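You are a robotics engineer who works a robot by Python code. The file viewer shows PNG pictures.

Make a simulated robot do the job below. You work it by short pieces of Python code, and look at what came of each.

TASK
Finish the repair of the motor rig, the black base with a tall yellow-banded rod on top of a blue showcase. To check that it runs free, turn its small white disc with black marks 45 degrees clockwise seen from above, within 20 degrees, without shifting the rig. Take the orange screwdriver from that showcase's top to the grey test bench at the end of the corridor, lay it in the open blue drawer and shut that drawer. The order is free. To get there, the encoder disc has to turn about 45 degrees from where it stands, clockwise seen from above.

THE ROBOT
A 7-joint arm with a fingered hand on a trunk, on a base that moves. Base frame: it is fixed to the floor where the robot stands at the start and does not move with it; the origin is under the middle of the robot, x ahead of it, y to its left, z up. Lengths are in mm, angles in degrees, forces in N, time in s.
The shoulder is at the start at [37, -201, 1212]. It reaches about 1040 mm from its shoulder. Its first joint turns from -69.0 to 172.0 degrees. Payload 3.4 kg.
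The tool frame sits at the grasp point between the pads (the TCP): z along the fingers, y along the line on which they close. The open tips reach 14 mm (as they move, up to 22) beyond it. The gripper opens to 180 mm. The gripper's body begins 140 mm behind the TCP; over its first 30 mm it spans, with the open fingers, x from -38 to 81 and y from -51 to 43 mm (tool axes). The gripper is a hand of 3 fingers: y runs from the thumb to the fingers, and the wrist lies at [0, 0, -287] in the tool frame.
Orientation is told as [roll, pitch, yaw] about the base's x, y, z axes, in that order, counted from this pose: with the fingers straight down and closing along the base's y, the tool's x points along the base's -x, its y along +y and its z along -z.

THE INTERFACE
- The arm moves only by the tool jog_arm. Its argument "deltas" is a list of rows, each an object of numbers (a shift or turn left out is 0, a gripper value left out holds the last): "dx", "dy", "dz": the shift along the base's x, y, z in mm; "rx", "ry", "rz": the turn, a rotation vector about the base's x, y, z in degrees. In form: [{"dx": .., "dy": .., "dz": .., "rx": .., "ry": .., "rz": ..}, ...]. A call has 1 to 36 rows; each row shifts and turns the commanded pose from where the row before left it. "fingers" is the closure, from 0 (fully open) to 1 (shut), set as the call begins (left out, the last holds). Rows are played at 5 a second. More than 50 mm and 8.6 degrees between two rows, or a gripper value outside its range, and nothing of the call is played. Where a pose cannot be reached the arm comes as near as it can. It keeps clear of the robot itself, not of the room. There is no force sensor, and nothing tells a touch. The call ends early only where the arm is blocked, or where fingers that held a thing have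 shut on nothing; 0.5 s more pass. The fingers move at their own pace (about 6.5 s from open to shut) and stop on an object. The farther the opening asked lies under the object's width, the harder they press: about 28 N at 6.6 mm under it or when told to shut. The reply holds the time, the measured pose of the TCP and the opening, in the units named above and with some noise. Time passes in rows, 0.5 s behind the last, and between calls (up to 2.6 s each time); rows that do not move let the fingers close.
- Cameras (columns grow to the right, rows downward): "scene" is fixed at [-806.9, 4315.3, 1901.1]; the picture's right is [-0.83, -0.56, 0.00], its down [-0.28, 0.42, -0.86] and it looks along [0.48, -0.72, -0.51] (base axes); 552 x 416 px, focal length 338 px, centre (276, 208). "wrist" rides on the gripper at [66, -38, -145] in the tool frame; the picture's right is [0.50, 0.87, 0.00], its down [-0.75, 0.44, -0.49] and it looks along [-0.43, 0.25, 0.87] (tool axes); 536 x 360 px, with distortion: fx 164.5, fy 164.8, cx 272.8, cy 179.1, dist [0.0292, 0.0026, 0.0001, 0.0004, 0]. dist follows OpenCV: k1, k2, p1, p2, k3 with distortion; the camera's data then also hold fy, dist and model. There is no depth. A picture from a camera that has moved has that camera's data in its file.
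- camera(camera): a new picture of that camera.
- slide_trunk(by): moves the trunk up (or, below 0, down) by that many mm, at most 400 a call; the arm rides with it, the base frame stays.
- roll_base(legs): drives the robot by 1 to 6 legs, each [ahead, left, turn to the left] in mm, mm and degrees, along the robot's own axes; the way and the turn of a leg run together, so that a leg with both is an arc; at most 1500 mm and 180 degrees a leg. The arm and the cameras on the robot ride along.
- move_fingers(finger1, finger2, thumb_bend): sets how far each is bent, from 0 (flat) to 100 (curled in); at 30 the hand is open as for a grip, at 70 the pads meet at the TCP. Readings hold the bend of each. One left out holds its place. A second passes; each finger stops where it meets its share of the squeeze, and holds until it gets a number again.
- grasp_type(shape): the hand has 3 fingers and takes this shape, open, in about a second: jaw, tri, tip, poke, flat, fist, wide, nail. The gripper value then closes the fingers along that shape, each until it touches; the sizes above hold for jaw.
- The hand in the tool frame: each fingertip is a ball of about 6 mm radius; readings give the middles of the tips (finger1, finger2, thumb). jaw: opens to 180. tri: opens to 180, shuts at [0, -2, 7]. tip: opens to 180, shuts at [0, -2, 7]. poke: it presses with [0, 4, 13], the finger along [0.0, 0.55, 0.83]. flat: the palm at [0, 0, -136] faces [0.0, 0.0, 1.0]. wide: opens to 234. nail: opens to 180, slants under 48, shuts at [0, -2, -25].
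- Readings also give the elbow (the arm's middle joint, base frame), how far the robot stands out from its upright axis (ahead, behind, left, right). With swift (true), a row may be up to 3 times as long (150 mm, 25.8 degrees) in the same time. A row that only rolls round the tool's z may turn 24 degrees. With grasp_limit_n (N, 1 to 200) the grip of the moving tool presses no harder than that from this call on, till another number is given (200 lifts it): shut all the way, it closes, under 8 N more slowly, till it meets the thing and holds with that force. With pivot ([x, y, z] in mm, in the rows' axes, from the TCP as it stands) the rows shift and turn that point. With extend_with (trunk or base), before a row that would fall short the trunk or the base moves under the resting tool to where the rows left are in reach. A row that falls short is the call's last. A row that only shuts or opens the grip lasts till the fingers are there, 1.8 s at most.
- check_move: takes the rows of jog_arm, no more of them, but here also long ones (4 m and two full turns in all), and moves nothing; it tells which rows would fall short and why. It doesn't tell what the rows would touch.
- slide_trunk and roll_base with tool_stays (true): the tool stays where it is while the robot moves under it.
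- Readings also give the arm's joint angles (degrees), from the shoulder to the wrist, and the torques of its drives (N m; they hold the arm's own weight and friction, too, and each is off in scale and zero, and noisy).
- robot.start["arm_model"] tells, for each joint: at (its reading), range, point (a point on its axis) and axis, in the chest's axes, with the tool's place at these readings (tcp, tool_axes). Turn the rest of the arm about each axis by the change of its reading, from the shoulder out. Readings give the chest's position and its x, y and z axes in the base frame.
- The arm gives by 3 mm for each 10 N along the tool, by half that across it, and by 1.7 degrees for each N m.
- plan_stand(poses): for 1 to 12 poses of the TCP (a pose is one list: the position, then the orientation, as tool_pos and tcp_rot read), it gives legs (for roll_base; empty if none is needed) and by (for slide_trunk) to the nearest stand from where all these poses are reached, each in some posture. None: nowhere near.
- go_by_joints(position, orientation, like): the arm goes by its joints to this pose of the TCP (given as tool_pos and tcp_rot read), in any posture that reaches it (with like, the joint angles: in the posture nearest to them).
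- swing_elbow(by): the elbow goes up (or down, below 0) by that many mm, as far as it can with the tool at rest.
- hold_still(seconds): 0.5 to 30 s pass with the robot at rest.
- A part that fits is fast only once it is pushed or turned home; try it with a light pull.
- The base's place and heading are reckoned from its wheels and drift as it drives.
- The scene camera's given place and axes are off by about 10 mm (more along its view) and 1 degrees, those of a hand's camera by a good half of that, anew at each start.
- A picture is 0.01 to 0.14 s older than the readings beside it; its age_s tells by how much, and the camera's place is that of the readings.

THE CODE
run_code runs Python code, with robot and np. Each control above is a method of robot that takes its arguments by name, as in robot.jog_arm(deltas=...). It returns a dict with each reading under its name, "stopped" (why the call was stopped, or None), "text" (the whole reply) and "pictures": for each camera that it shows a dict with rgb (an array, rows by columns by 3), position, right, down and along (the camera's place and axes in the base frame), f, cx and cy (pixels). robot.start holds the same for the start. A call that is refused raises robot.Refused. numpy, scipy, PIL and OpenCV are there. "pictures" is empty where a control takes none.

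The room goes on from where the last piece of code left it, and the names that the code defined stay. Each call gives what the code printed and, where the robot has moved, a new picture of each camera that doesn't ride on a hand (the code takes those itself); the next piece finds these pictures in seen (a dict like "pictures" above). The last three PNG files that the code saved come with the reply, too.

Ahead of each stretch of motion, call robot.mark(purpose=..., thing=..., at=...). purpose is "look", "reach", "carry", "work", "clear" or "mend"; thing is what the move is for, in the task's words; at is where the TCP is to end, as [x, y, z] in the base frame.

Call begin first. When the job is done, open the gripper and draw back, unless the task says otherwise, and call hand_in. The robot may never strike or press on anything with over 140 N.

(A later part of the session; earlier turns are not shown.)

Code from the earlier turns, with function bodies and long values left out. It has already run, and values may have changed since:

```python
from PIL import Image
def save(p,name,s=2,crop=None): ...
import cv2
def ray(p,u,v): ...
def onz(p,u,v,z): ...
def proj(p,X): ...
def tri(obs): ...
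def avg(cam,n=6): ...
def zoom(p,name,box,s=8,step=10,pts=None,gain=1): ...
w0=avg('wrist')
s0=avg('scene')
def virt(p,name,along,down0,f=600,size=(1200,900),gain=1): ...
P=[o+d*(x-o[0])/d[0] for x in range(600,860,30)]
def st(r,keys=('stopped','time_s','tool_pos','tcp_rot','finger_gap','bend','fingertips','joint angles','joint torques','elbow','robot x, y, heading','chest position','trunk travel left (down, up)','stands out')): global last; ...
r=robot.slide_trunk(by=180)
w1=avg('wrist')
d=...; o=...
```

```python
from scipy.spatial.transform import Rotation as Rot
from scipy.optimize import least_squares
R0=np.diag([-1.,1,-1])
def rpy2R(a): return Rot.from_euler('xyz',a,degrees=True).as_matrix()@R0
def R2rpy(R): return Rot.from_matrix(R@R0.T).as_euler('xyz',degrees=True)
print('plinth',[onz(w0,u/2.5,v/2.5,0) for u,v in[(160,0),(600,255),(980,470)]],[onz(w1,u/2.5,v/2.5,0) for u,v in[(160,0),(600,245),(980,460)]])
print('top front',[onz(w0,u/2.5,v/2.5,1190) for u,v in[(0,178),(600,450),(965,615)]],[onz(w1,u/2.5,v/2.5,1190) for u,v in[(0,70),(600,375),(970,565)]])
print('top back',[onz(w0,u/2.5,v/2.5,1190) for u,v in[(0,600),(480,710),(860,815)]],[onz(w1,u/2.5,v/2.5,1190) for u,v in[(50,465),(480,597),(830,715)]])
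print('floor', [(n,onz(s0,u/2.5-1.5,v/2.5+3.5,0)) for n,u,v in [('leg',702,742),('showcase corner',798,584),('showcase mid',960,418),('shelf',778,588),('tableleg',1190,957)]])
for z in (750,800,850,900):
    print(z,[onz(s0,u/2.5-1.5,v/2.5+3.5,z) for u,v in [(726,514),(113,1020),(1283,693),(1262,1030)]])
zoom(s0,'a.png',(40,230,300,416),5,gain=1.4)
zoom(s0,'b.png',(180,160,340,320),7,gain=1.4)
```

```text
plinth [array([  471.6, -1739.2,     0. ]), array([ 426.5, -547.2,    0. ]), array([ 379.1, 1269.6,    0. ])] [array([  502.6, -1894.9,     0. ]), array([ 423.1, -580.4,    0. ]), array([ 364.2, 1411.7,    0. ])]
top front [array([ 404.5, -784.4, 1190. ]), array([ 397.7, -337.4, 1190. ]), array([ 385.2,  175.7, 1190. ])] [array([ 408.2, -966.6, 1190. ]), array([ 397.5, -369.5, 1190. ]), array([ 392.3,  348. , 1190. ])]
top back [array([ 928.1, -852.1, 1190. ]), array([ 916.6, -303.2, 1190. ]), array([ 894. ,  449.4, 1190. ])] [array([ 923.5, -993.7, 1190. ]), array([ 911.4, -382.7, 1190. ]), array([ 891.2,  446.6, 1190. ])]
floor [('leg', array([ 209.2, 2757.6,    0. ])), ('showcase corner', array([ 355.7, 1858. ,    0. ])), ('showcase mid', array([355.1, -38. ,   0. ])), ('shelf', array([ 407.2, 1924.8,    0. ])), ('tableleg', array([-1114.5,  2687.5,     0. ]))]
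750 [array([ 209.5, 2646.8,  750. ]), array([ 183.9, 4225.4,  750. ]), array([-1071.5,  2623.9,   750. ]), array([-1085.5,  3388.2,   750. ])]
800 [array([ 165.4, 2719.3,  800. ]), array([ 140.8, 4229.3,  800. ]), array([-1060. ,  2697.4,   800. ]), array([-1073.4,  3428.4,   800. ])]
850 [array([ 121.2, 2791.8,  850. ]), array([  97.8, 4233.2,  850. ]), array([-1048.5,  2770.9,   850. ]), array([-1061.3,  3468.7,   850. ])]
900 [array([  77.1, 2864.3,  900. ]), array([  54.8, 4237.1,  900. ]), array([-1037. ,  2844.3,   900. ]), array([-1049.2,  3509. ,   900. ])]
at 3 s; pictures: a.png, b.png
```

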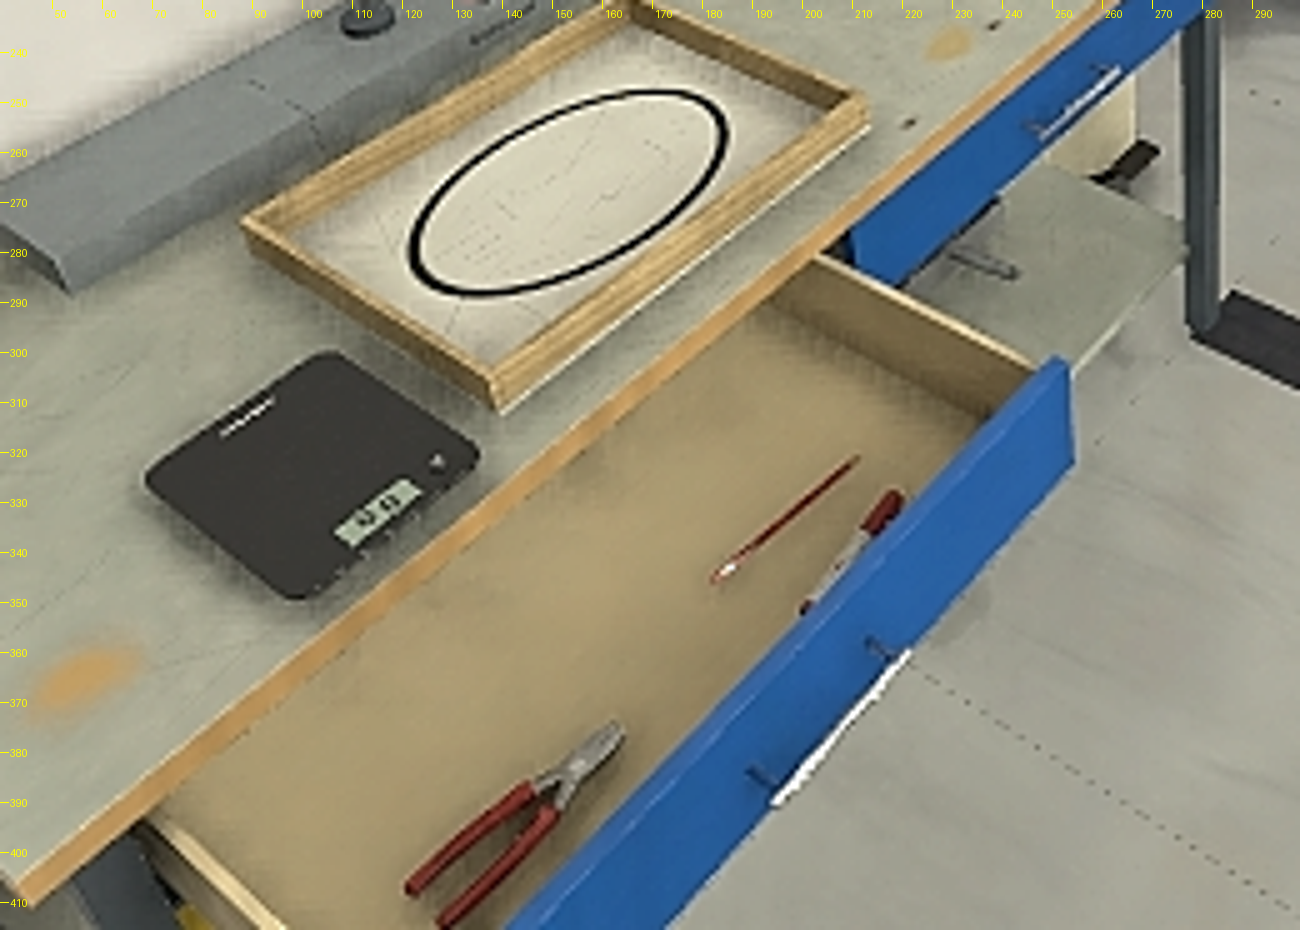

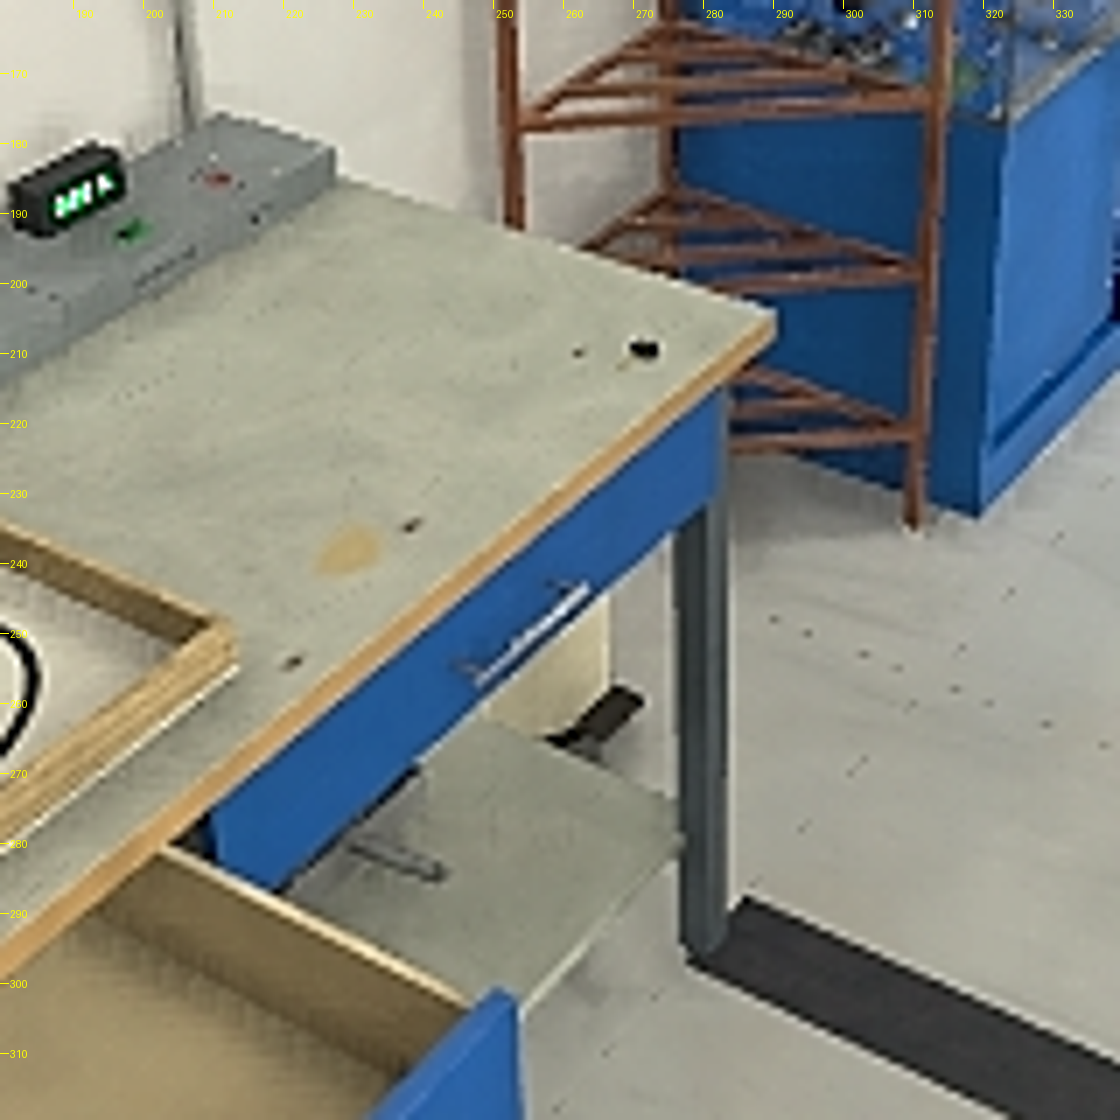

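```python
AM=robot.start['arm_model']
def fk(q):
    T=np.eye(4);pts=[]
    for i in range(7):
        p=np.array(AM['point'][i]);a=np.array(AM['axis'][i]);a=a/np.linalg.norm(a)
        pts.append(T[:3,:3]@p+T[:3,3])
        R=Rot.from_rotvec(a*np.radians(q[i]-AM['at'][i])).as_matrix()
        M=np.eye(4);M[:3,:3]=R;M[:3,3]=p-R@p;T=T@M
    return T[:3,:3]@AM['tcp']+T[:3,3],T[:3,:3]@np.array(AM['tool_axes']).T,np.array(pts)
C=np.array(last['chest axes']).T;c0=np.array(last['chest position']);print(C)
p,R,_=fk(last['joint angles']);print(C@p+c0,R2rpy(C@R))
lo,hi=np.array(AM['range']).T
def Rz(a): return Rot.from_euler('z',a,degrees=True).as_matrix()
def ik(P,R,q0,base=(0,0,0),cz=1392,w=.02):
    B=Rz(base[2]);Pc=C.T@(B.T@(np.array(P)-[base[0],base[1],0])-[c0[0],c0[1],cz]);Rc=C.T@B.T@R
    def f(q):
        p,r,_=fk(q);return np.r_[p-Pc,300*Rot.from_matrix(r@Rc.T).as_rotvec(),w*(q-q0),3*((q-(lo+hi)/2)/((hi-lo)/2))**6]
    s=least_squares(f,np.clip(q0,lo+.1,hi-.1),bounds=(lo,hi))
    el=B@(C@fk(s.x)[2][3]+[c0[0],c0[1],cz])+[base[0],base[1],0]
    return s.x,round(np.linalg.norm(s.fun[:6]),1),el
for base in [(60,-600,90),(60,-450,90),(60,-300,90),(0,0,0)]:
    print(base)
    for seq in ([-18,-64,-17],[222,176,163]):
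        q=np.array(last['joint angles'])
        if seq[0]>100:q[6]=-50
        for P,y in zip([[790,-178,1320],[790,-178,1320],[750,-730,1215]],seq):
            q,e,el=ik(P,rpy2R([0,0,y]),q,base);print('  ',y,q,e,el)
```

```text
[[ 1.  0.  0.]
 [ 0.  1. -0.]
 [-0.  0.  1.]]
[ 236.4 -325.7 1589.5] [-0.1 -0.2  0. ]
(60, -600, 90)
   -18 [-23.7 130.9 -26.6  46.  -26.1  86.3 150.5] 0.0 [ 562.5 -457.2 1601.6]
   -64 [-40.5 147.  -66.   51.9  25.9  85.1 172. ] 13.3 [ 496.3 -370.9 1617. ]
   -17 [ -37.7  135.4 -122.7  111.3   59.8   70.7   35.7] 0.0 [ 551.6 -437.9 1604.7]
   222 [-22.5 124.6 -11.8  43.4 -41.7  90.9 -84.7] 0.0 [ 582.5 -469.4 1577.4]
   176 [-22.6 126.1 -15.5  44.  -38.   89.7 -39.7] 0.0 [ 578.  -467.  1583.5]
   163 [ 96.1 147.  -70.   85.1 -97.7 115.  -47.4] 25.5 [ 496.9 -886.  1371.3]
(60, -450, 90)
   -18 [ 10.6 132.6 -47.3  69.4 -39.2  81.5 150.9] 0.0 [ 561.5 -453.4 1635.3]
   -64 [-11.9 147.  -67.5  74.1  -0.1  72.2 172. ] 10.3 [ 496.6 -354.5 1689.8]
   -17 [   8.6  140.3 -143.6   93.3   29.8   57.5   46.8] 0.1 [ 522.3 -498.  1669.6]
   222 [ 19.6 124.7 -39.4  67.5 -54.2  89.5 -82.5] 0.0 [ 590.  -474.5 1591.7]
   176 [ 17.4 126.7 -41.2  67.9 -50.6  87.4 -37.9] 0.0 [ 583.3 -470.6 1603. ]
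   163 [  91.4  147.   -67.1   55.2 -105.4  115.   -77.6] 65.0 [ 496.4 -737.1 1397.6]
(60, -300, 90)
   -18 [ 42.5 136.  -60.6  78.7 -57.1  89.5 149.4] 0.0 [ 549.5 -442.4 1593. ]
   -64 [ 13.1 147.  -76.8  80.7 -20.5  72.5 172. ] 13.1 [ 497.9 -342.2 1692. ]
   -17 [  48.4  147.  -147.    51.7   -9.    74.3   64.7] 24.0 [ 486.2 -532.2 1580.5]
   222 [ 48.  133.2 -58.4  78.2 -62.9  93.9 -88.2] 0.0 [ 561.1 -449.9 1568.3]
   176 [ 47.7 133.4 -58.5  78.2 -62.6  93.7 -42.3] 0.0 [ 560.5 -449.6 1569.7]
   163 [  48.4  147.  -147.    51.8   -9.    74.3 -115.3] 24.1 [ 486.2 -532.2 1580.6]
(0, 0, 0)
   -18 [-66.  147.   71.9  53.4 -69.7  83.9 126.6] 109.6 [ 333.9 -386.1 1521.2]
   -64 [-66.  147.   71.8  53.2 -69.4  83.9 172. ] 109.6 [ 333.9 -386.2 1521.1]
   -17 [-66.  146.2 -36.9  27.6  25.6  69.1  59.4] 119.1 [ 312.4 -432.5 1494.4]
   222 [ -66.   147.    71.9   53.5  -69.7   83.9 -113.3] 109.5 [ 333.9 -386.1 1521.2]
   176 [-66.  147.   71.9  53.5 -69.7  83.9 -67.3] 109.5 [ 333.9 -386.1 1521.2]
   163 [ -66.   146.2  -36.9   27.6   25.6   69.1 -120.7] 119.0 [ 312.4 -432.5 1494.4]
at 3 s; pictures: none, as the robot has not moved
```

```python
def leg(cur,goal):
    th=np.radians(goal[2]-cur[2]);D=Rz(-cur[2])[:2,:2]@(np.array(goal[:2])-cur[:2])
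    V=np.eye(2) if abs(th)<1e-6 else np.array([[np.sin(th),-(1-np.cos(th))],[1-np.cos(th),np.sin(th)]])/th
    v=np.linalg.solve(V,D);return [float(v[0]),float(v[1]),float(np.degrees(th))]
L=leg(last['robot x, y, heading'],[60,-580,90]);print(L)
for t in np.linspace(.001,1,11):
    th=np.radians(L[2])*t;V=np.array([[np.sin(th),-(1-np.cos(th))],[1-np.cos(th),np.sin(th)]])/th
    p=V@np.array(L[:2])*t;print(p,round(p[0]+331*np.cos(th)+245*np.sin(th)),end=' | ')
robot.mark(purpose='reach',thing='white disc of the motor rig',at=[390,-344,1587])
r=robot.roll_base(legs=[L]);st(r)
w2=avg('wrist');save(w2,'w.png',2.5)
print(proj(w2,[[790,-178,1323],[674,-214,1192]]))
```

```text
[-407.49419447368155, -500.0708777120381, 90.2]
[-0.4 -0.5] 331 | [-36.9 -53.5] 329 | [ -64.7 -111.6] 326 | [ -83.1 -173.3] 323 | [ -91.5 -237.1] 320 | [ -89.9 -301.5] 317 | [ -78.2 -364.8] 314 | [ -56.7 -425.5] 311 | [ -26. -482.] 309 | [  13.2 -533.1] 306 | [  59.9 -577.4] 304 | stopped : None
time_s : 7.4
tool_pos : [385.5, -331.5, 1588.8]
tcp_rot : [0.1, -0.1, 90.6]
finger_gap : 179.9
bend : [30.0, 30.0, 30.0]
fingertips : [[82.3, 47.8, 6.8], [-82.8, 48.0, 6.6], [0.2, -96.6, 6.1]]
joint angles : [21.7, 147.4, 5.9, 90.6, -30.5, 114.0, 95.8]
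joint torques : [2.48, 9.51, 3.99, -6.75, 0.6, 0.05, 0.0]
elbow : [464.1, -642.6, 1706.5]
robot x, y, heading : [58.1, -573.1, 90.7]
chest position : [62.8, -572.2, 1390.8]
trunk travel left (down, up) : [-498.0, 45.0]
stands out : [331.0, 267.0, 254.0, 487.0]
[[ 64.6  79.7]
 [166.   94.5]]
at 7 s; pictures: scene, w.png
```

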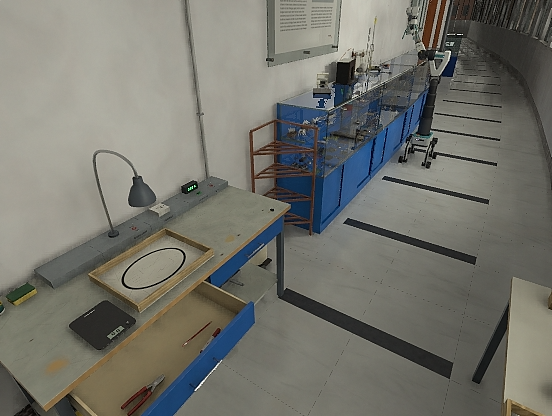

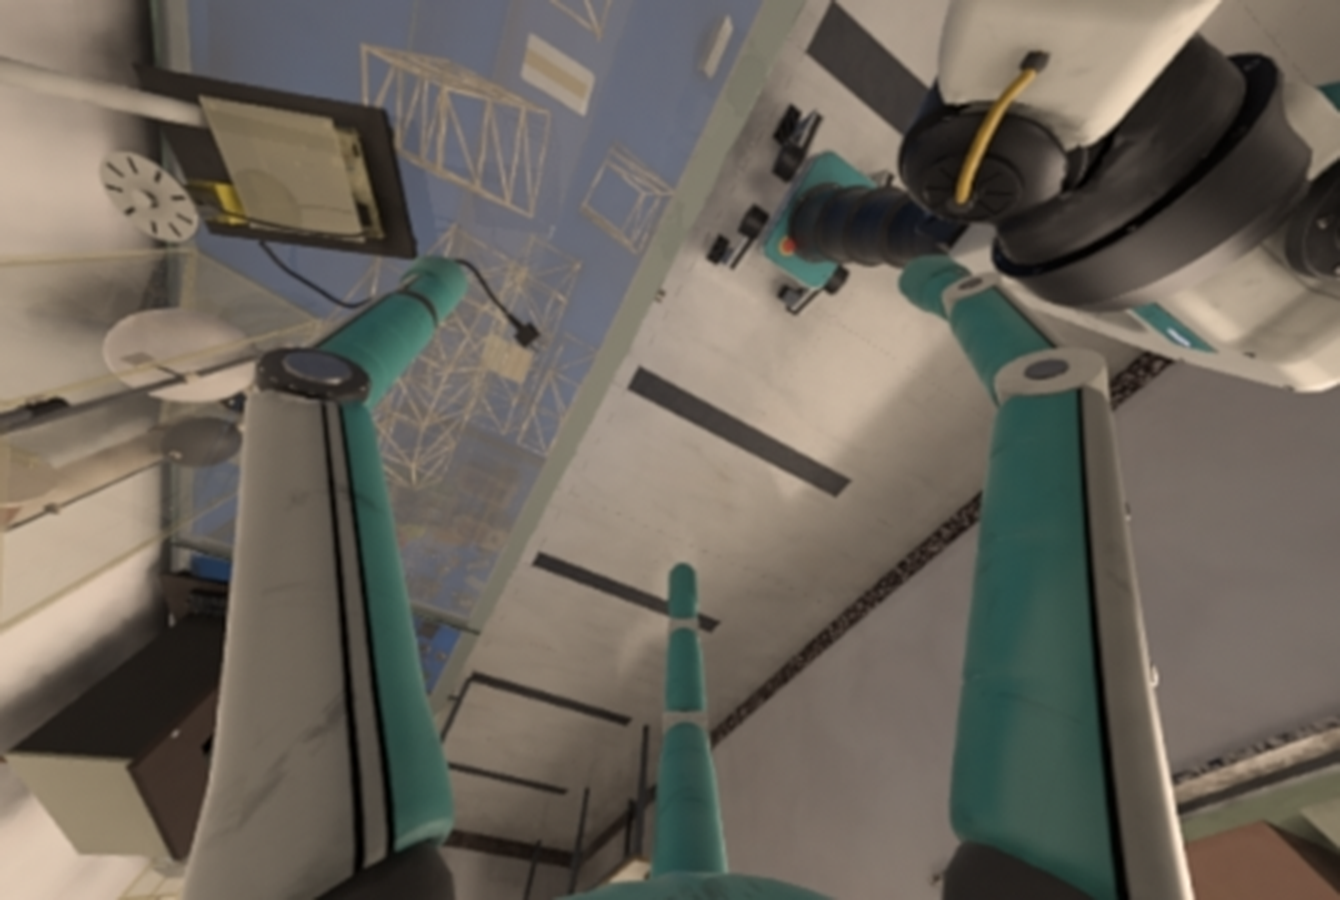

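```python
zoom(w2,'a.png',(0,10,180,130),7,gain=1.3)
v2=virt(w2,'b.png',np.array([790,-178,1323])-w2['position'],[0,0,-1],800,gain=1.3)
print(tri([(w0,226,321.5),(w1,237.2,265),(w2,59,78.5)]))
print(tri([(w0,242.8,261),(w1,249,221.5),(w2,164,102)]))
def azline(p,uvs):
    a=[np.arctan2(ray(p,*uv)[1][1],ray(p,*uv)[1][0]) for uv in uvs];print(np.degrees(a));a=np.mean(a)
    return p['position'][:2],np.array([np.cos(a),np.sin(a)])
def isect(Ls):
    A=np.zeros((2,2));b=np.zeros(2)
    for o,d in Ls: M=np.eye(2)-np.outer(d,d);A+=M;b+=M@o
    return np.linalg.solve(A,b)
print('rod',isect([azline(w1,[(224.5,251),(193,359)]),azline(w2,[(0,29),(80,45.5)])]))
print('disc',isect([azline(w1,[(237.2,265)]),azline(w2,[(59,78.5)])]))
```

```text
(array([ 801.4, -174. , 1318.2]), [0.9, 2.3, 1.8])
(array([ 665.8, -200.4, 1208.5]), [0.6, 3.2, 3.2])
[11.5 11.7]
[22.4 22.1]
rod [ 808.3 -238.7]
[17.2]
[30.5]
disc [ 797.  -175.8]
at 7 s; pictures: a.png, b.png
```

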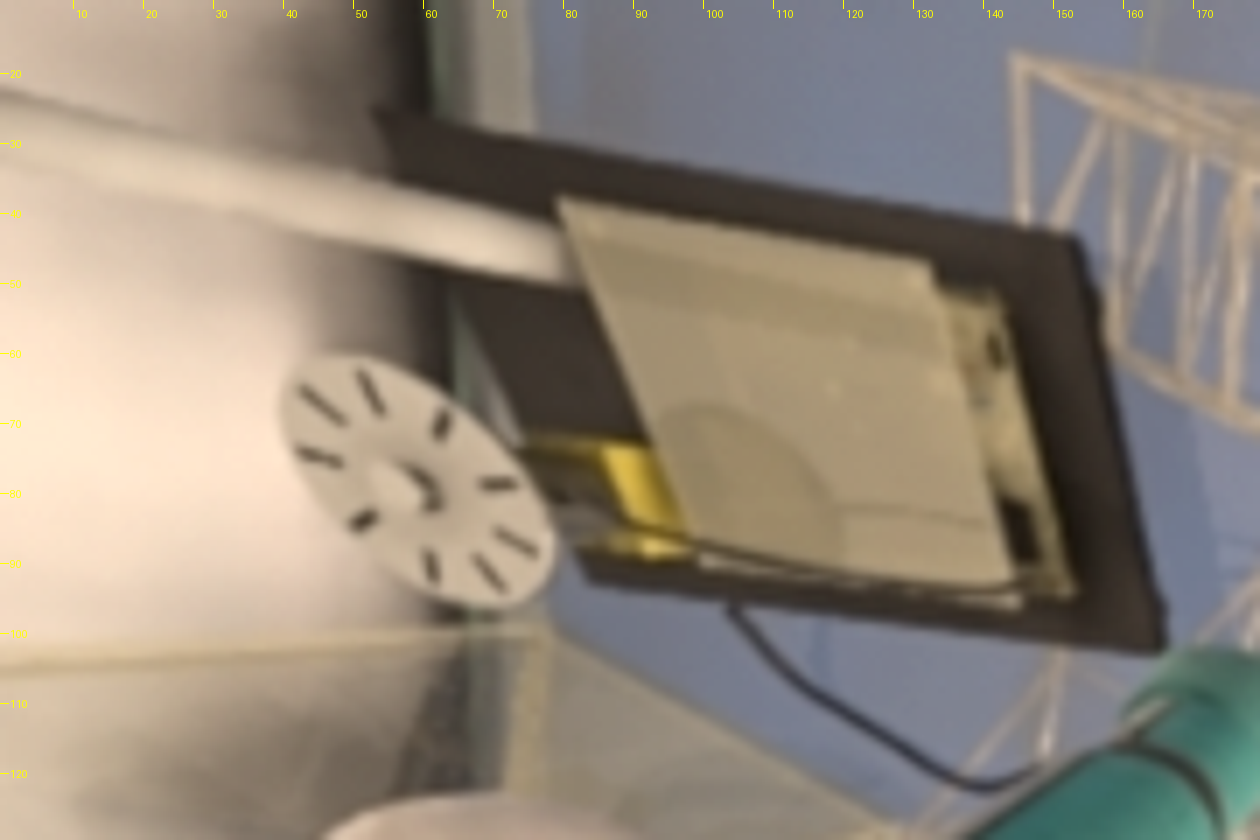

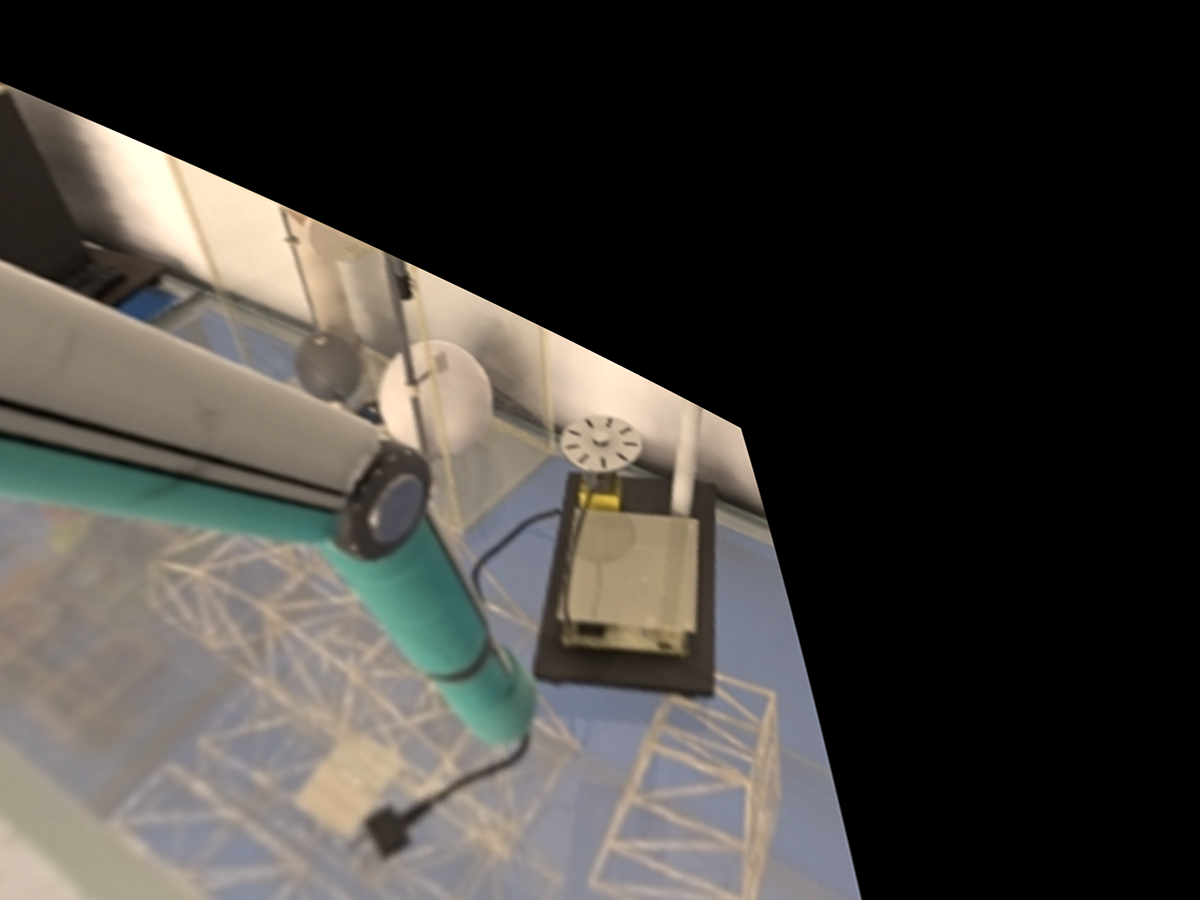

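```python
from scipy.spatial.transform import Slerp
def cur(): return np.array(last['tool_pos']),rpy2R(last['tcp_rot'])
def lean(yaw,tilt,az):
    ax=np.array([-np.sin(np.radians(az)),np.cos(np.radians(az)),0])
    return Rot.from_rotvec(ax*np.radians(tilt)).as_matrix()@rpy2R([0,0,yaw])
def rows(wps,start=None,mm=40,deg=8):
    p,R=start or cur();out=[]
    for w in wps:
        P,Q=np.array(w[0],float),w[1];m=w[2] if len(w)>2 else mm
        rv=Rot.from_matrix(Q@R.T).as_rotvec(degrees=True)
        n=max(1,int(np.ceil(max(np.linalg.norm(P-p)/m,np.linalg.norm(rv)/deg))))
        out+=[dict(zip(('dx','dy','dz','rx','ry','rz'),map(float,np.r_[(P-p)/n,rv/n]))) for i in range(n)]
        p,R=P,Q
    return out
D=np.array([797,-176,1320.])
for y in (-15,-5):
    Rg=lean(y,12,165)
    rr=rows([([690,-180,1470],Rg),(D-60*Rg[:,2],Rg),(D,Rg),(D,Rz(-45)@Rg),(D-70*(Rz(-45)@Rg)[:,2],Rz(-45)@Rg)])
    print(len(rr),robot.check_move(deltas=rr)['text'])
    q=np.array(last['joint angles'])
    for P,R in [([690,-180,1470],Rg),(D,Rg),(D,Rz(-45)@Rg)]:
        q,e,el=ik(P,R,q,last['robot x, y, heading']);print(q,e,el)
print('case',onz(v2,460,530,1190),onz(v2,555,455,1190))
```

```text
28 would fall short: row 26 (row 26: joint 2, 7 at its end (1 is at the shoulder); short by 1.0 mm and 7.0 degrees; another posture of the arm reaches the last pose; with extend_with the robot looks for a place from which the rows are in reach)
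fingertips at the last pose, as now bent (base frame): [[791.0, -72.0, 1364.0], [872.0, -212.0, 1399.0], [707.0, -214.0, 1382.0]]
[ -4.3 139.2 -12.1  61.2 -51.   97.7 166.4] 0.1 [ 515.9 -494.9 1676.2]
[-12.3 132.  -26.3  59.7 -45.2  78.8 158. ] 0.0 [ 554.5 -466.6 1627.6]
[-42.4 147.  -64.6  47.6  14.7  86.9 172. ] 17.7 [ 491.2 -330.8 1609.7]
27 every row is in reach
fingertips at the last pose, as now bent (base frame): [[773.0, -72.0, 1364.0], [878.0, -196.0, 1398.0], [715.0, -226.0, 1386.0]]
[ -4.1 137.4  -9.1  60.9 -53.9  99.2 157.4] 0.0 [ 523.3 -495.6 1669.4]
[-10.7 128.2 -20.3  58.8 -52.6  82.2 150.5] 0.0 [ 568.2 -474.8 1612.3]
[-33.7 145.4 -52.   51.9  -3.6  82.2 172. ] 0.2 [ 496.9 -363.4 1633. ]
case [ 757.   -53.2 1190. ] [ 879.7  -73.7 1190. ]
at 7 s; pictures: scene
```

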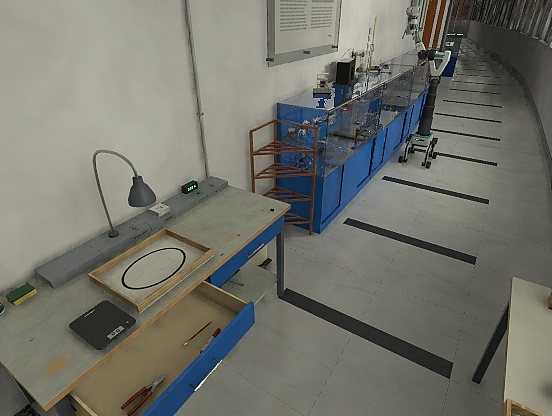

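```python
o,d=ray(w1,247,322);print('case top',o+d*(885-o[0])/d[0])
print('dark rod',isect([azline(v2,[(395,262),(418,430)]),(np.array([846,-150.]),np.array([-92.,250])/np.hypot(92,250))]))
Rg=lean(218,12,165);Re=Rz(-45)@Rg
W1=[680,-205,1465]
rr=rows([(W1,Rg),(D-60*Rg[:,2],Rg),(D,Rg),(D,Re),(D-70*Re[:,2],Re)])
t=robot.check_move(deltas=rr)['text'];print(len(rr),t)
if t.startswith('every'):
    robot.mark(purpose='reach',thing='white disc of the motor rig',at=W1)
    r=robot.jog_arm(deltas=rows([(W1,Rg)]),fingers=0.5);st(r)
    w3=avg('wrist');save(w3,'w.png',2.5);print(proj(w3,[D]))
```

```text
case top [ 885.   -68.3 1452.6]
[47.  47.9]
dark rod [790.    2.3]
30 every row is in reach
fingertips at the last pose, as now bent (base frame): [[864.0, -222.0, 1401.0], [701.0, -203.0, 1380.0], [801.0, -72.0, 1366.0]]
stopped : None
time_s : 11.3
tool_pos : [680.2, -203.8, 1463.0]
tcp_rot : [9.7, 7.0, -141.3]
finger_gap : 89.6
bend : [50.0, 50.0, 50.0]
fingertips : [[43.4, 26.5, 8.0], [-43.9, 26.3, 7.7], [0.8, -51.4, 7.7]]
joint angles : [2.5, 130.1, 0.5, 67.3, -65.9, 106.3, -58.6]
joint torques : [8.03, 18.37, 6.82, -4.8, 0.53, -0.15, 0.03]
elbow : [549.1, -524.6, 1643.4]
robot x, y, heading : [58.1, -573.1, 90.7]
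chest position : [63.8, -571.9, 1391.1]
trunk travel left (down, up) : [-498.0, 45.0]
stands out : [466.0, 267.0, 254.0, 700.0]
[[312.4  91.4]]
at 11 s; pictures: scene, w.png
```

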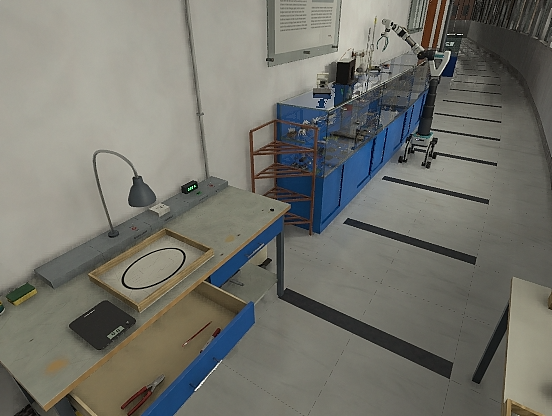

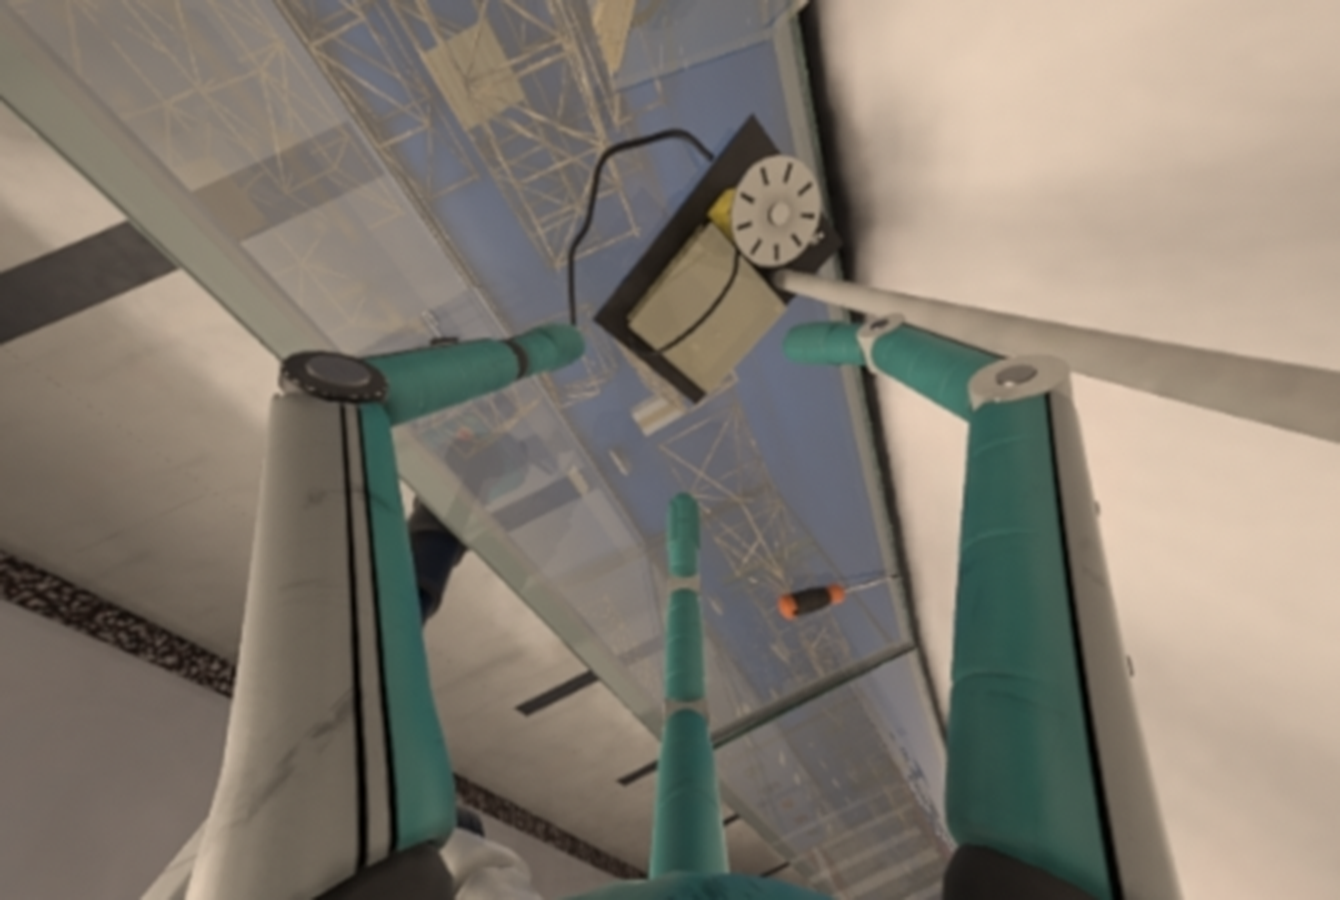

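```python
P3,R3=cur()
def toolcam(p,P,R):
    q=dict(p);q['position']=R.T@(p['position']-P)
    for k in('right','down','along'):q[k]=R.T@p[k]
    return q
t3=toolcam(w3,P3,R3);np.set_printoptions(precision=3);print([t3[k] for k in('position','right','down','along')]);np.set_printoptions(precision=1)
tips3=np.array(last['fingertips']);print(proj(t3,tips3),proj(t3,robot.start['fingertips']))
for n,uv,x in [('knuckle',(335,372),10),('knuckle out',(281,368),10),('dip',(518,356),5),('prox out',(190,895),10),('prox out2',(235,620),10),('prox in',(452,830),0)]:
    o,d=ray(t3,uv[0]/2.5-.5,uv[1]/2.5-.5);print(n,o+d*(x-o[0])/d[0])
print('rod',isect([azline(w3,[(315,112.5),(535,161.5)]),azline(w2,[(0,29),(80,45.5)])]))
print('disc',tri([(w2,59,78.5),(w3,310.3,84.3)]))
print('sd',tri([(w0,48,223),(w3,324,240)]),tri([(w0,33.5,246.5),(w3,353,230.5)]))
zoom(w3,'a.png',(195,50,355,220),7,pts=proj(t3,tips3),gain=1.3)
zoom(w3,'b.png',(300,215,370,260),14,gain=1.3)
```

```text
[array([  65.647,  -36.904, -147.156]), array([ 0.5  ,  0.866, -0.001]), array([-0.754,  0.435, -0.493]), array([-0.426,  0.247,  0.87 ])]
[[317.7 146. ]
 [272.6 207.4]
 [225.8 144. ]] [[364.7 120.8]
 [272.1 234.5]
 [176.5 119.7]]
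knuckle [ 10.  -80.5 -71. ]
knuckle out [ 10.  -85.3 -76.2]
dip [  5.  -63.  -16.8]
prox out [  10.   -45.9 -135.1]
prox out2 [  10.   -58.6 -117.1]
prox in [   0.   -29.  -126.5]
[-36.2 -35.3]
[22.4 22.1]
rod [ 826.1 -231.4]
disc (array([ 802.5, -168.3, 1313.9]), [4.2, 4.2])
sd (array([ 756.8, -718.1, 1205.9]), [6.3, 6.3]) (array([ 881.9, -752.6, 1201.4]), [10.3, 10.3])
at 11 s; pictures: a.png, b.png
```

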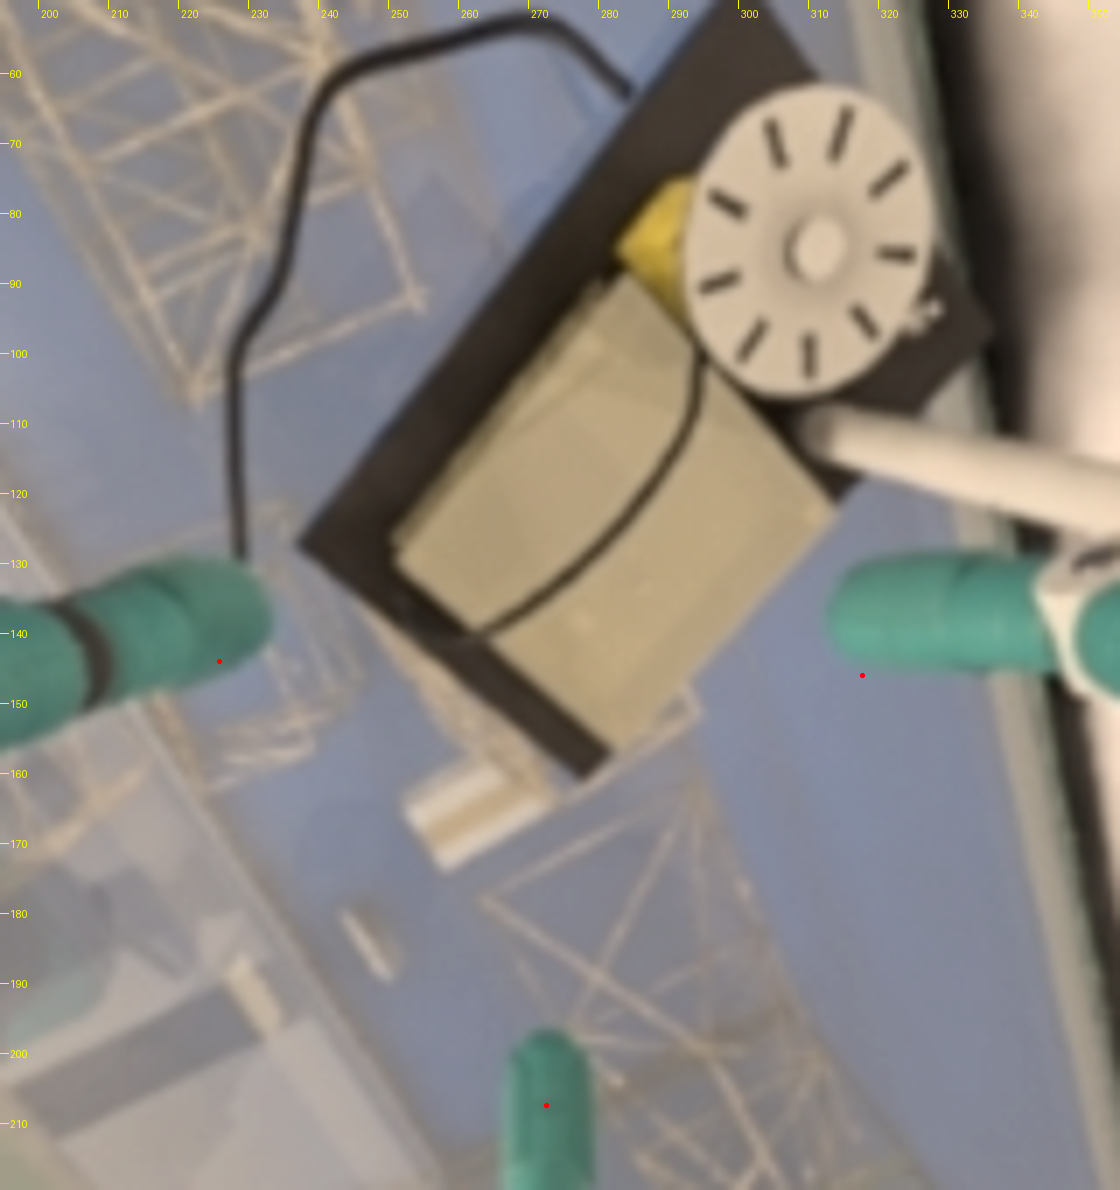

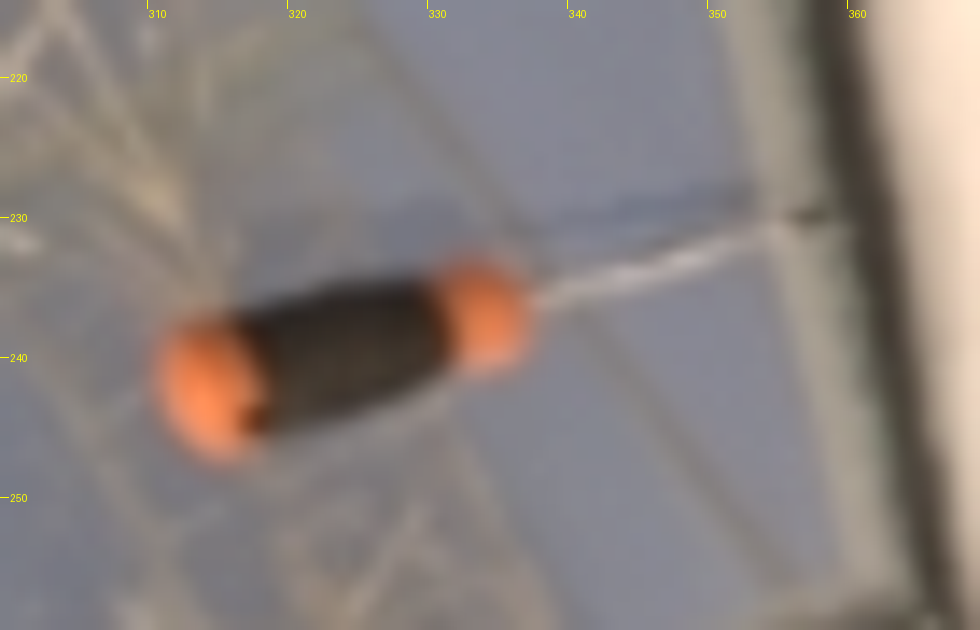

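```python
P0,R00=np.array(robot.start['tool_pos']),rpy2R(robot.start['tcp_rot'])
t0=toolcam(w0,P0,R00);np.set_printoptions(precision=4);print([t0[k] for k in('position','right','down','along')]);np.set_printoptions(precision=1)
for i in range(3): print(robot.camera(camera='wrist')['pictures']['wrist']['position'])
print(w3['position'],P3+R3@[66,-38,-145])
def tiles(items,name,h=16,s=12,cols=3):
    ims=[]
    for it in items:
        p,(u,v)=it[:2];u0,v0=int(round(u)),int(round(v))
        zoom(p,'/tmp/t.bmp',(u0-h,v0-h,u0+h,v0+h),s,step=5,pts=it[2] if len(it)>2 else [(u,v)],gain=1.3);ims.append(Image.open('/tmp/t.bmp').copy())
    W=2*h*s;im=Image.new('RGB',(W*cols,W*((len(ims)+cols-1)//cols)))
    for i,t in enumerate(ims): im.paste(t,(i%cols*W,i//cols*W))
    im.save(name)
tiles([(w1,(368,113)),(w1,(272.6,230)),(w1,(177,112)),(w3,(319.5,137.5)),(w3,(272.7,202)),(w3,(226,137))],'a.png')
```

```text
[array([  64.5938,  -37.6466, -145.1923]), array([ 0.5011,  0.8653, -0.0004]), array([-0.7534,  0.4361, -0.4922]), array([-0.4257,  0.247 ,  0.8705])]
[ 679.6 -125.9 1608.8]
[ 679.6 -125.9 1608.8]
[ 679.6 -125.9 1608.8]
[ 679.6 -125.9 1608.8] [ 679.6 -124.9 1606.6]
at 11 s; pictures: a.png
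```

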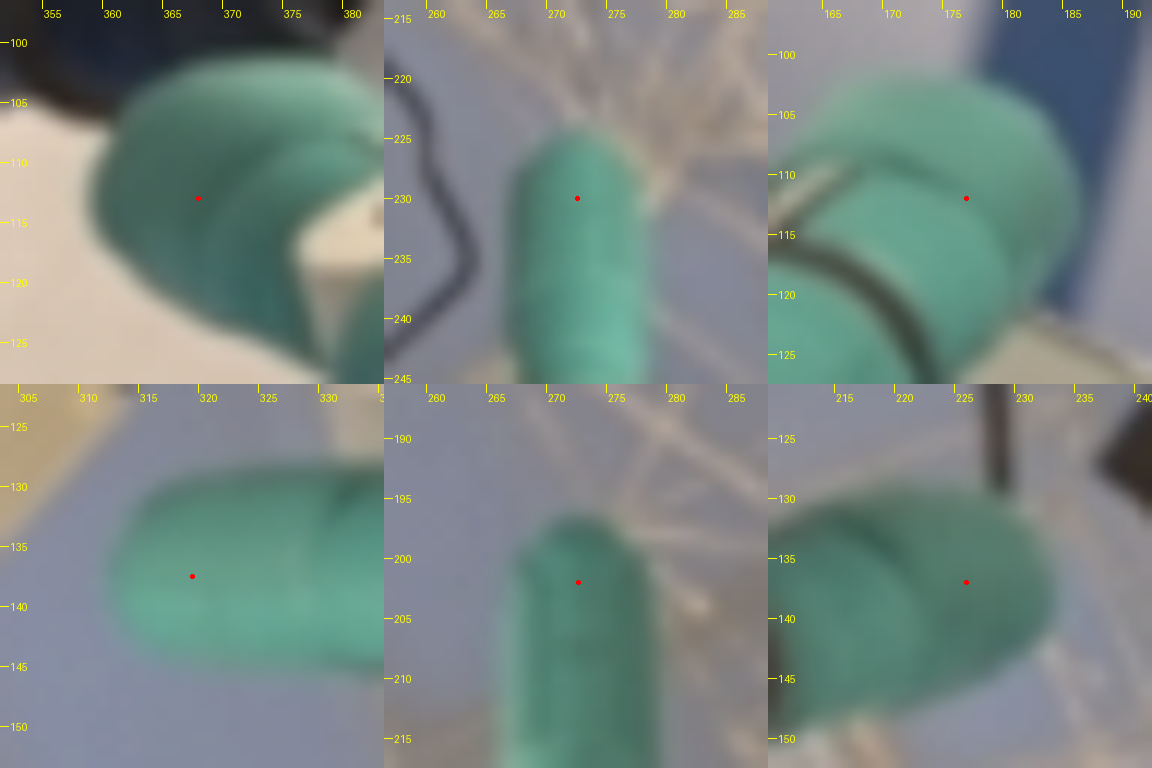

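```python
ta=np.radians(29.5);rt=np.array([.5,np.sqrt(3)/2,0]);rad=np.array([np.sqrt(3)/2,-.5,0])
al=-rad*np.sin(ta)+np.array([0,0,np.cos(ta)]);M0=np.stack([rt,np.cross(al,rt),al],1);m0=rad*76+[0,0,-145]
def toolpose(p):
    A=np.stack([p['right'],p['down'],p['along']],1);U,_,V=np.linalg.svd(A);R=U@V@M0.T
    return p['position']-R@m0,R
def fix(p,h=None,tool=False,od=None):
    h=HE if h is None else h
    P,R=(np.zeros(3),np.eye(3)) if tool else toolpose(p)
    if od is not None: B=Rz(od[2]);P=B@P+[od[0],od[1],0];R=B@R
    A=R@Rot.from_rotvec(h[3:6],degrees=True).as_matrix()@M0
    q=dict(p);q['position']=P+R@(m0+h[:3]);q['right'],q['down'],q['along']=A.T;return q
def marks(p,Dc,name=None):
    # dark radial marks on the disc: image centroids, found in a top view
    g=np.arange(-45,45,.25);X,Y=np.meshgrid(g,g)
    uv=proj(p,np.stack([Dc[0]+X.ravel(),Dc[1]-Y.ravel(),np.full(X.size,Dc[2])],1)).astype('f4')
    im=cv2.remap(p['rgb'],uv[:,0].reshape(X.shape),uv[:,1].reshape(X.shape),cv2.INTER_CUBIC)
    G=im.mean(2).astype('f4');cl=cv2.morphologyEx(G,cv2.MORPH_CLOSE,cv2.getStructuringElement(2,(25,25)));bh=(cl-G)/(cl+1)
    n,lab,S,cen=cv2.connectedComponentsWithStats((bh>.22).astype('uint8'));out=[]
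    for i in range(1,n):
        m=lab==i;w=bh[m]-.2;c=np.array([(X[m]*w).sum(),-(Y[m]*w).sum()])/w.sum()
        if 120<S[i,4]<700 and 12<np.hypot(*c)<34 and max(S[i,2],S[i,3])<55: out.append(c)
    out=np.array(out)
    s=least_squares(lambda a:np.hypot(*(out-a[:2]).T)-a[2],[0,0,22],loss='cauchy',f_scale=.3)
    out=out[abs(s.fun)<1.2];a=np.degrees(np.arctan2(*(out-s.x[:2]).T[::-1]))
    ph=np.degrees(np.angle(np.exp(1j*np.radians(a*10)).mean()))/10
    k=np.round((a-ph)/36).astype(int)%10
    return dict(c=s.x[:2]+Dc[:2],r=s.x[2],ph=ph,k=k,uv=proj(p,np.c_[out+Dc[:2],np.full(len(out),Dc[2])]),im=im)
m2=marks(w2,onz(w2,59,78.5,1318));m3=marks(w3,onz(w3,310.3,84.3,1318))
for m in(m2,m3):print(m['c'],m['r'],m['ph'],m['k'])
Image.fromarray(np.hstack([m2['im'],m3['im']])).save('a.png')
TIPS=[(np.array([[83.1,48,6.6],[-83.1,48,6.6],[0,-96,6.6]]),np.array([(368,112.5),(272.6,229.5),(177,112)])),(np.array([[44.3,25.6,7.8],[-44.3,25.6,7.8],[0,-51.2,7.8]]),np.array([(319.5,137),(272.7,202),(226,137)]))]
FE={'plateFR':[(0,202.7,279),(1,219.2,232),(2,132.5,47),(3,283,158)],'plateBR':[(0,205.5,298),(1,221,249.5),(2,79,37.5),(3,314.5,122.5)],'plateFL':[(2,145.5,96.5),(3,251,130)],'baseFL':[(0,242.5,262),(1,249,221.5),(2,164,103),(3,237,127)],'baseBR':[(2,52.5,24.5),(3,336.5,96.5)],'truss':[(0,194.5,249),(1,211,215.5),(2,144.5,18.5),(3,263.5,178)]}
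WS=[w0,w1,w2,w3];MS=[(w2,m2),(w3,m3)]
def BA():
    X0=[tri([(WS[i],u,v) for i,u,v in o])[0] for o in FE.values()]
    x0=np.r_[np.zeros(9),800,-172,1318,22,m3['ph'],np.ravel(X0)]
    def f(x):
        h=x[:6];res=[h[:3]/4,h[3:]/.6,x[6:8]/6,[x[8]/.5]]
        for T,uv in TIPS: res.append((proj(fix(w0,h,True),T)-uv).ravel()/.7)
        cs=[fix(w,h,od=x[6:9] if i<2 else None) for i,w in enumerate(WS)]
        for j,o in enumerate(FE.values()):
            for i,u,v in o: res.append((proj(cs[i],x[14+3*j:17+3*j])[0]-[u,v])/.9)
        for i,u,v in[(0,226,321.5),(1,237.2,265)]:res.append((proj(cs[i],x[9:12])[0]-[u,v])/.7)
        for w,m in MS:
            a=np.radians(x[13]+36*(m['k']+round((m['ph']-m3['ph'])/36)))
            res.append((proj(fix(w,h),x[9:12]+x[12]*np.c_[np.cos(a),np.sin(a),0*a])-m['uv']).ravel()/.6)
        return np.concatenate(res)
    s=least_squares(f,x0);sd=np.sqrt(np.diag(np.linalg.inv(s.jac.T@s.jac)))
    print('HE',s.x[:6],sd[:6],'od',s.x[6:9],'disc',s.x[9:14],sd[9:14],'rms',np.sqrt(np.mean(s.fun**2)));print(s.fun[:21]);print(dict(zip(FE,s.x[14:].reshape(-1,3))))
    return s.x
x=BA();HE=x[:6];OD=x[6:9];D=x[9:12]
print('rod',isect([azline(fix(w3),[(315,112.5),(535,161.5)]),azline(fix(w2),[(0,29),(80,45.5)])]))
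```

```text
[ 802.8 -170.9] 22.5574313564538 2.3586860606664284 [3 1 4 0 5 9 6 8 7]
[ 796.6 -166.2] 22.337182533427402 -4.280999104972609 [3 2 4 1 5 9 6 8 7]
HE [-2.5  4.1 -2.9 -0.  -1.2  0.4] [0.8 0.5 0.6 0.1 0.2 0.1] od [-2.6 -0.2  0.9] disc [ 784.1 -171.2 1343.5   20.3   -1.5] [1.5 0.6 2.6 0.3 0.6] rms 3.1245433797214788
[-0.6  1.  -0.7 -0.1 -1.9  0.6 -0.4 -0.   1.7  0.4 -0.9  0.6 -0.6  0.3
  1.2 -0.9  1.   0.2 -0.6 -0.   1.5]
{'plateFR': array([ 706.9, -288.2, 1290.6]), 'plateBR': array([ 793. , -247.2, 1294.6]), 'plateFL': array([ 671.6, -205.1, 1286.4]), 'baseFL': array([ 648.5, -198. , 1246.4]), 'baseBR': array([ 870.7, -231.3, 1249.4]), 'truss': array([ 688.4, -347.8, 1254.4])}
[-38.9 -36.2]
[22.9 22.9]
rod [ 807.9 -229.2]
at 11 s; pictures: a.png
```

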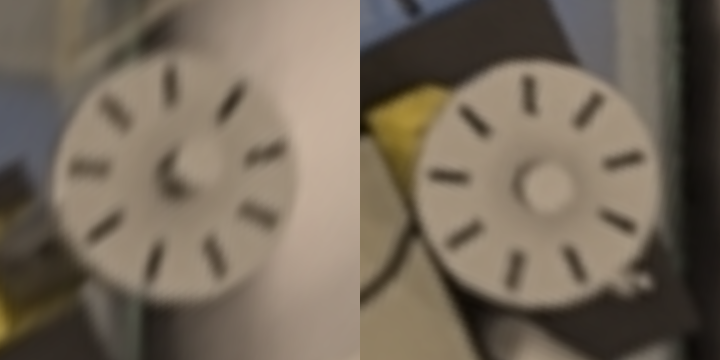

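```python
_marks=marks
def marks(p,Dc):
    m=_marks(p,Dc);out=np.array([onz(p,u,v,Dc[2])[:2] for u,v in m['uv']])
    a=np.degrees(np.arctan2(*(out-m['c']).T[::-1]))
    m['ph']=np.degrees(np.angle(np.exp(1j*np.radians(a*9)).mean()))/9;m['k']=np.round((a-m['ph'])/40).astype(int)%9;m['a']=np.sort(a)
    return m
m2=marks(w2,onz(w2,59,78.5,1318));m3=marks(w3,onz(w3,310.3,84.3,1318));MS=[(w2,m2),(w3,m3)]
for m in(m2,m3):print(m['c'],m['r'],m['ph'],m['a'])
def BA():
    X0=[tri([(WS[i],u,v) for i,u,v in o])[0] for o in FE.values()]
    x0=np.r_[np.zeros(9),800,-172,1318,22,m3['ph'],np.ravel(X0)]
    def f(x):
        h=x[:6];res=[h[:3]/4,h[3:]/.6,x[6:8]/6,[x[8]/.5]]
        for T,uv in TIPS: res.append((proj(fix(w0,h,True),T)-uv).ravel()/.7)
        cs=[fix(w,h,od=x[6:9] if i<2 else None) for i,w in enumerate(WS)]
        for j,o in enumerate(FE.values()):
            for i,u,v in o: res.append((proj(cs[i],x[14+3*j:17+3*j])[0]-[u,v])/.9)
        for i,u,v in[(0,226,321.5),(1,237.2,265)]:res.append((proj(cs[i],x[9:12])[0]-[u,v])/.7)
        for w,m in MS:
            a=np.radians(x[13]+40*(m['k']+round((m['ph']-m3['ph'])/40)))
            res.append((proj(fix(w,h),x[9:12]+x[12]*np.c_[np.cos(a),np.sin(a),0*a])-m['uv']).ravel()/.6)
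        return np.concatenate(res)
    s=least_squares(f,x0);sd=np.sqrt(np.diag(np.linalg.inv(s.jac.T@s.jac)))
    print('HE',s.x[:6],sd[:6],'od',s.x[6:9],'disc',s.x[9:14],sd[9:14],'rms',np.sqrt(np.mean(s.fun**2)));print(s.fun[:21]);print(dict(zip(FE,s.x[14:].reshape(-1,3))))
    return s.x
x=BA();HE=x[:6];OD=x[6:9];D=x[9:12]
print('rod',isect([azline(fix(w3),[(315,112.5),(535,161.5)]),azline(fix(w2),[(0,29),(80,45.5)])]))
```

```text
[ 802.8 -170.9] 22.5574313564538 14.562742206857394 [-144.9 -105.6  -65.7  -26.    14.2   54.2   94.9  134.8  175.2]
[ 796.6 -166.2] 22.337182533427402 15.16302212118256 [-145.1 -105.2  -65.4  -25.1   15.3   55.6   95.7  135.4  175.2]
HE [-4.   3.5 -3.2 -0.2 -0.7  0.1] [0.8 0.5 0.6 0.1 0.2 0.1] od [-1.2 -2.7  0.8] disc [ 784.9 -171.5 1338.2   21.2   14.5] [1.6 0.6 2.7 0.3 0.6] rms 2.611642976809903
[-1.   0.9 -0.8 -0.3 -1.2  0.2 -0.2 -0.5  1.6  0.2 -0.8  0.3 -0.1  0.1
  0.5 -0.8  0.9 -0.  -0.4  0.   1.1]
{'plateFR': array([ 708.1, -288.9, 1286.4]), 'plateBR': array([ 795.1, -247.3, 1289.4]), 'plateFL': array([ 672.3, -205.5, 1281.8]), 'baseFL': array([ 649.2, -198.4, 1241.8]), 'baseBR': array([ 874.5, -230.6, 1242.6]), 'truss': array([ 690. , -348.8, 1249.7])}
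[-37.9 -35.8]
[22.8 22.7]
rod [ 808.4 -228.8]
at 11 s; pictures: none, as the robot has not moved
```

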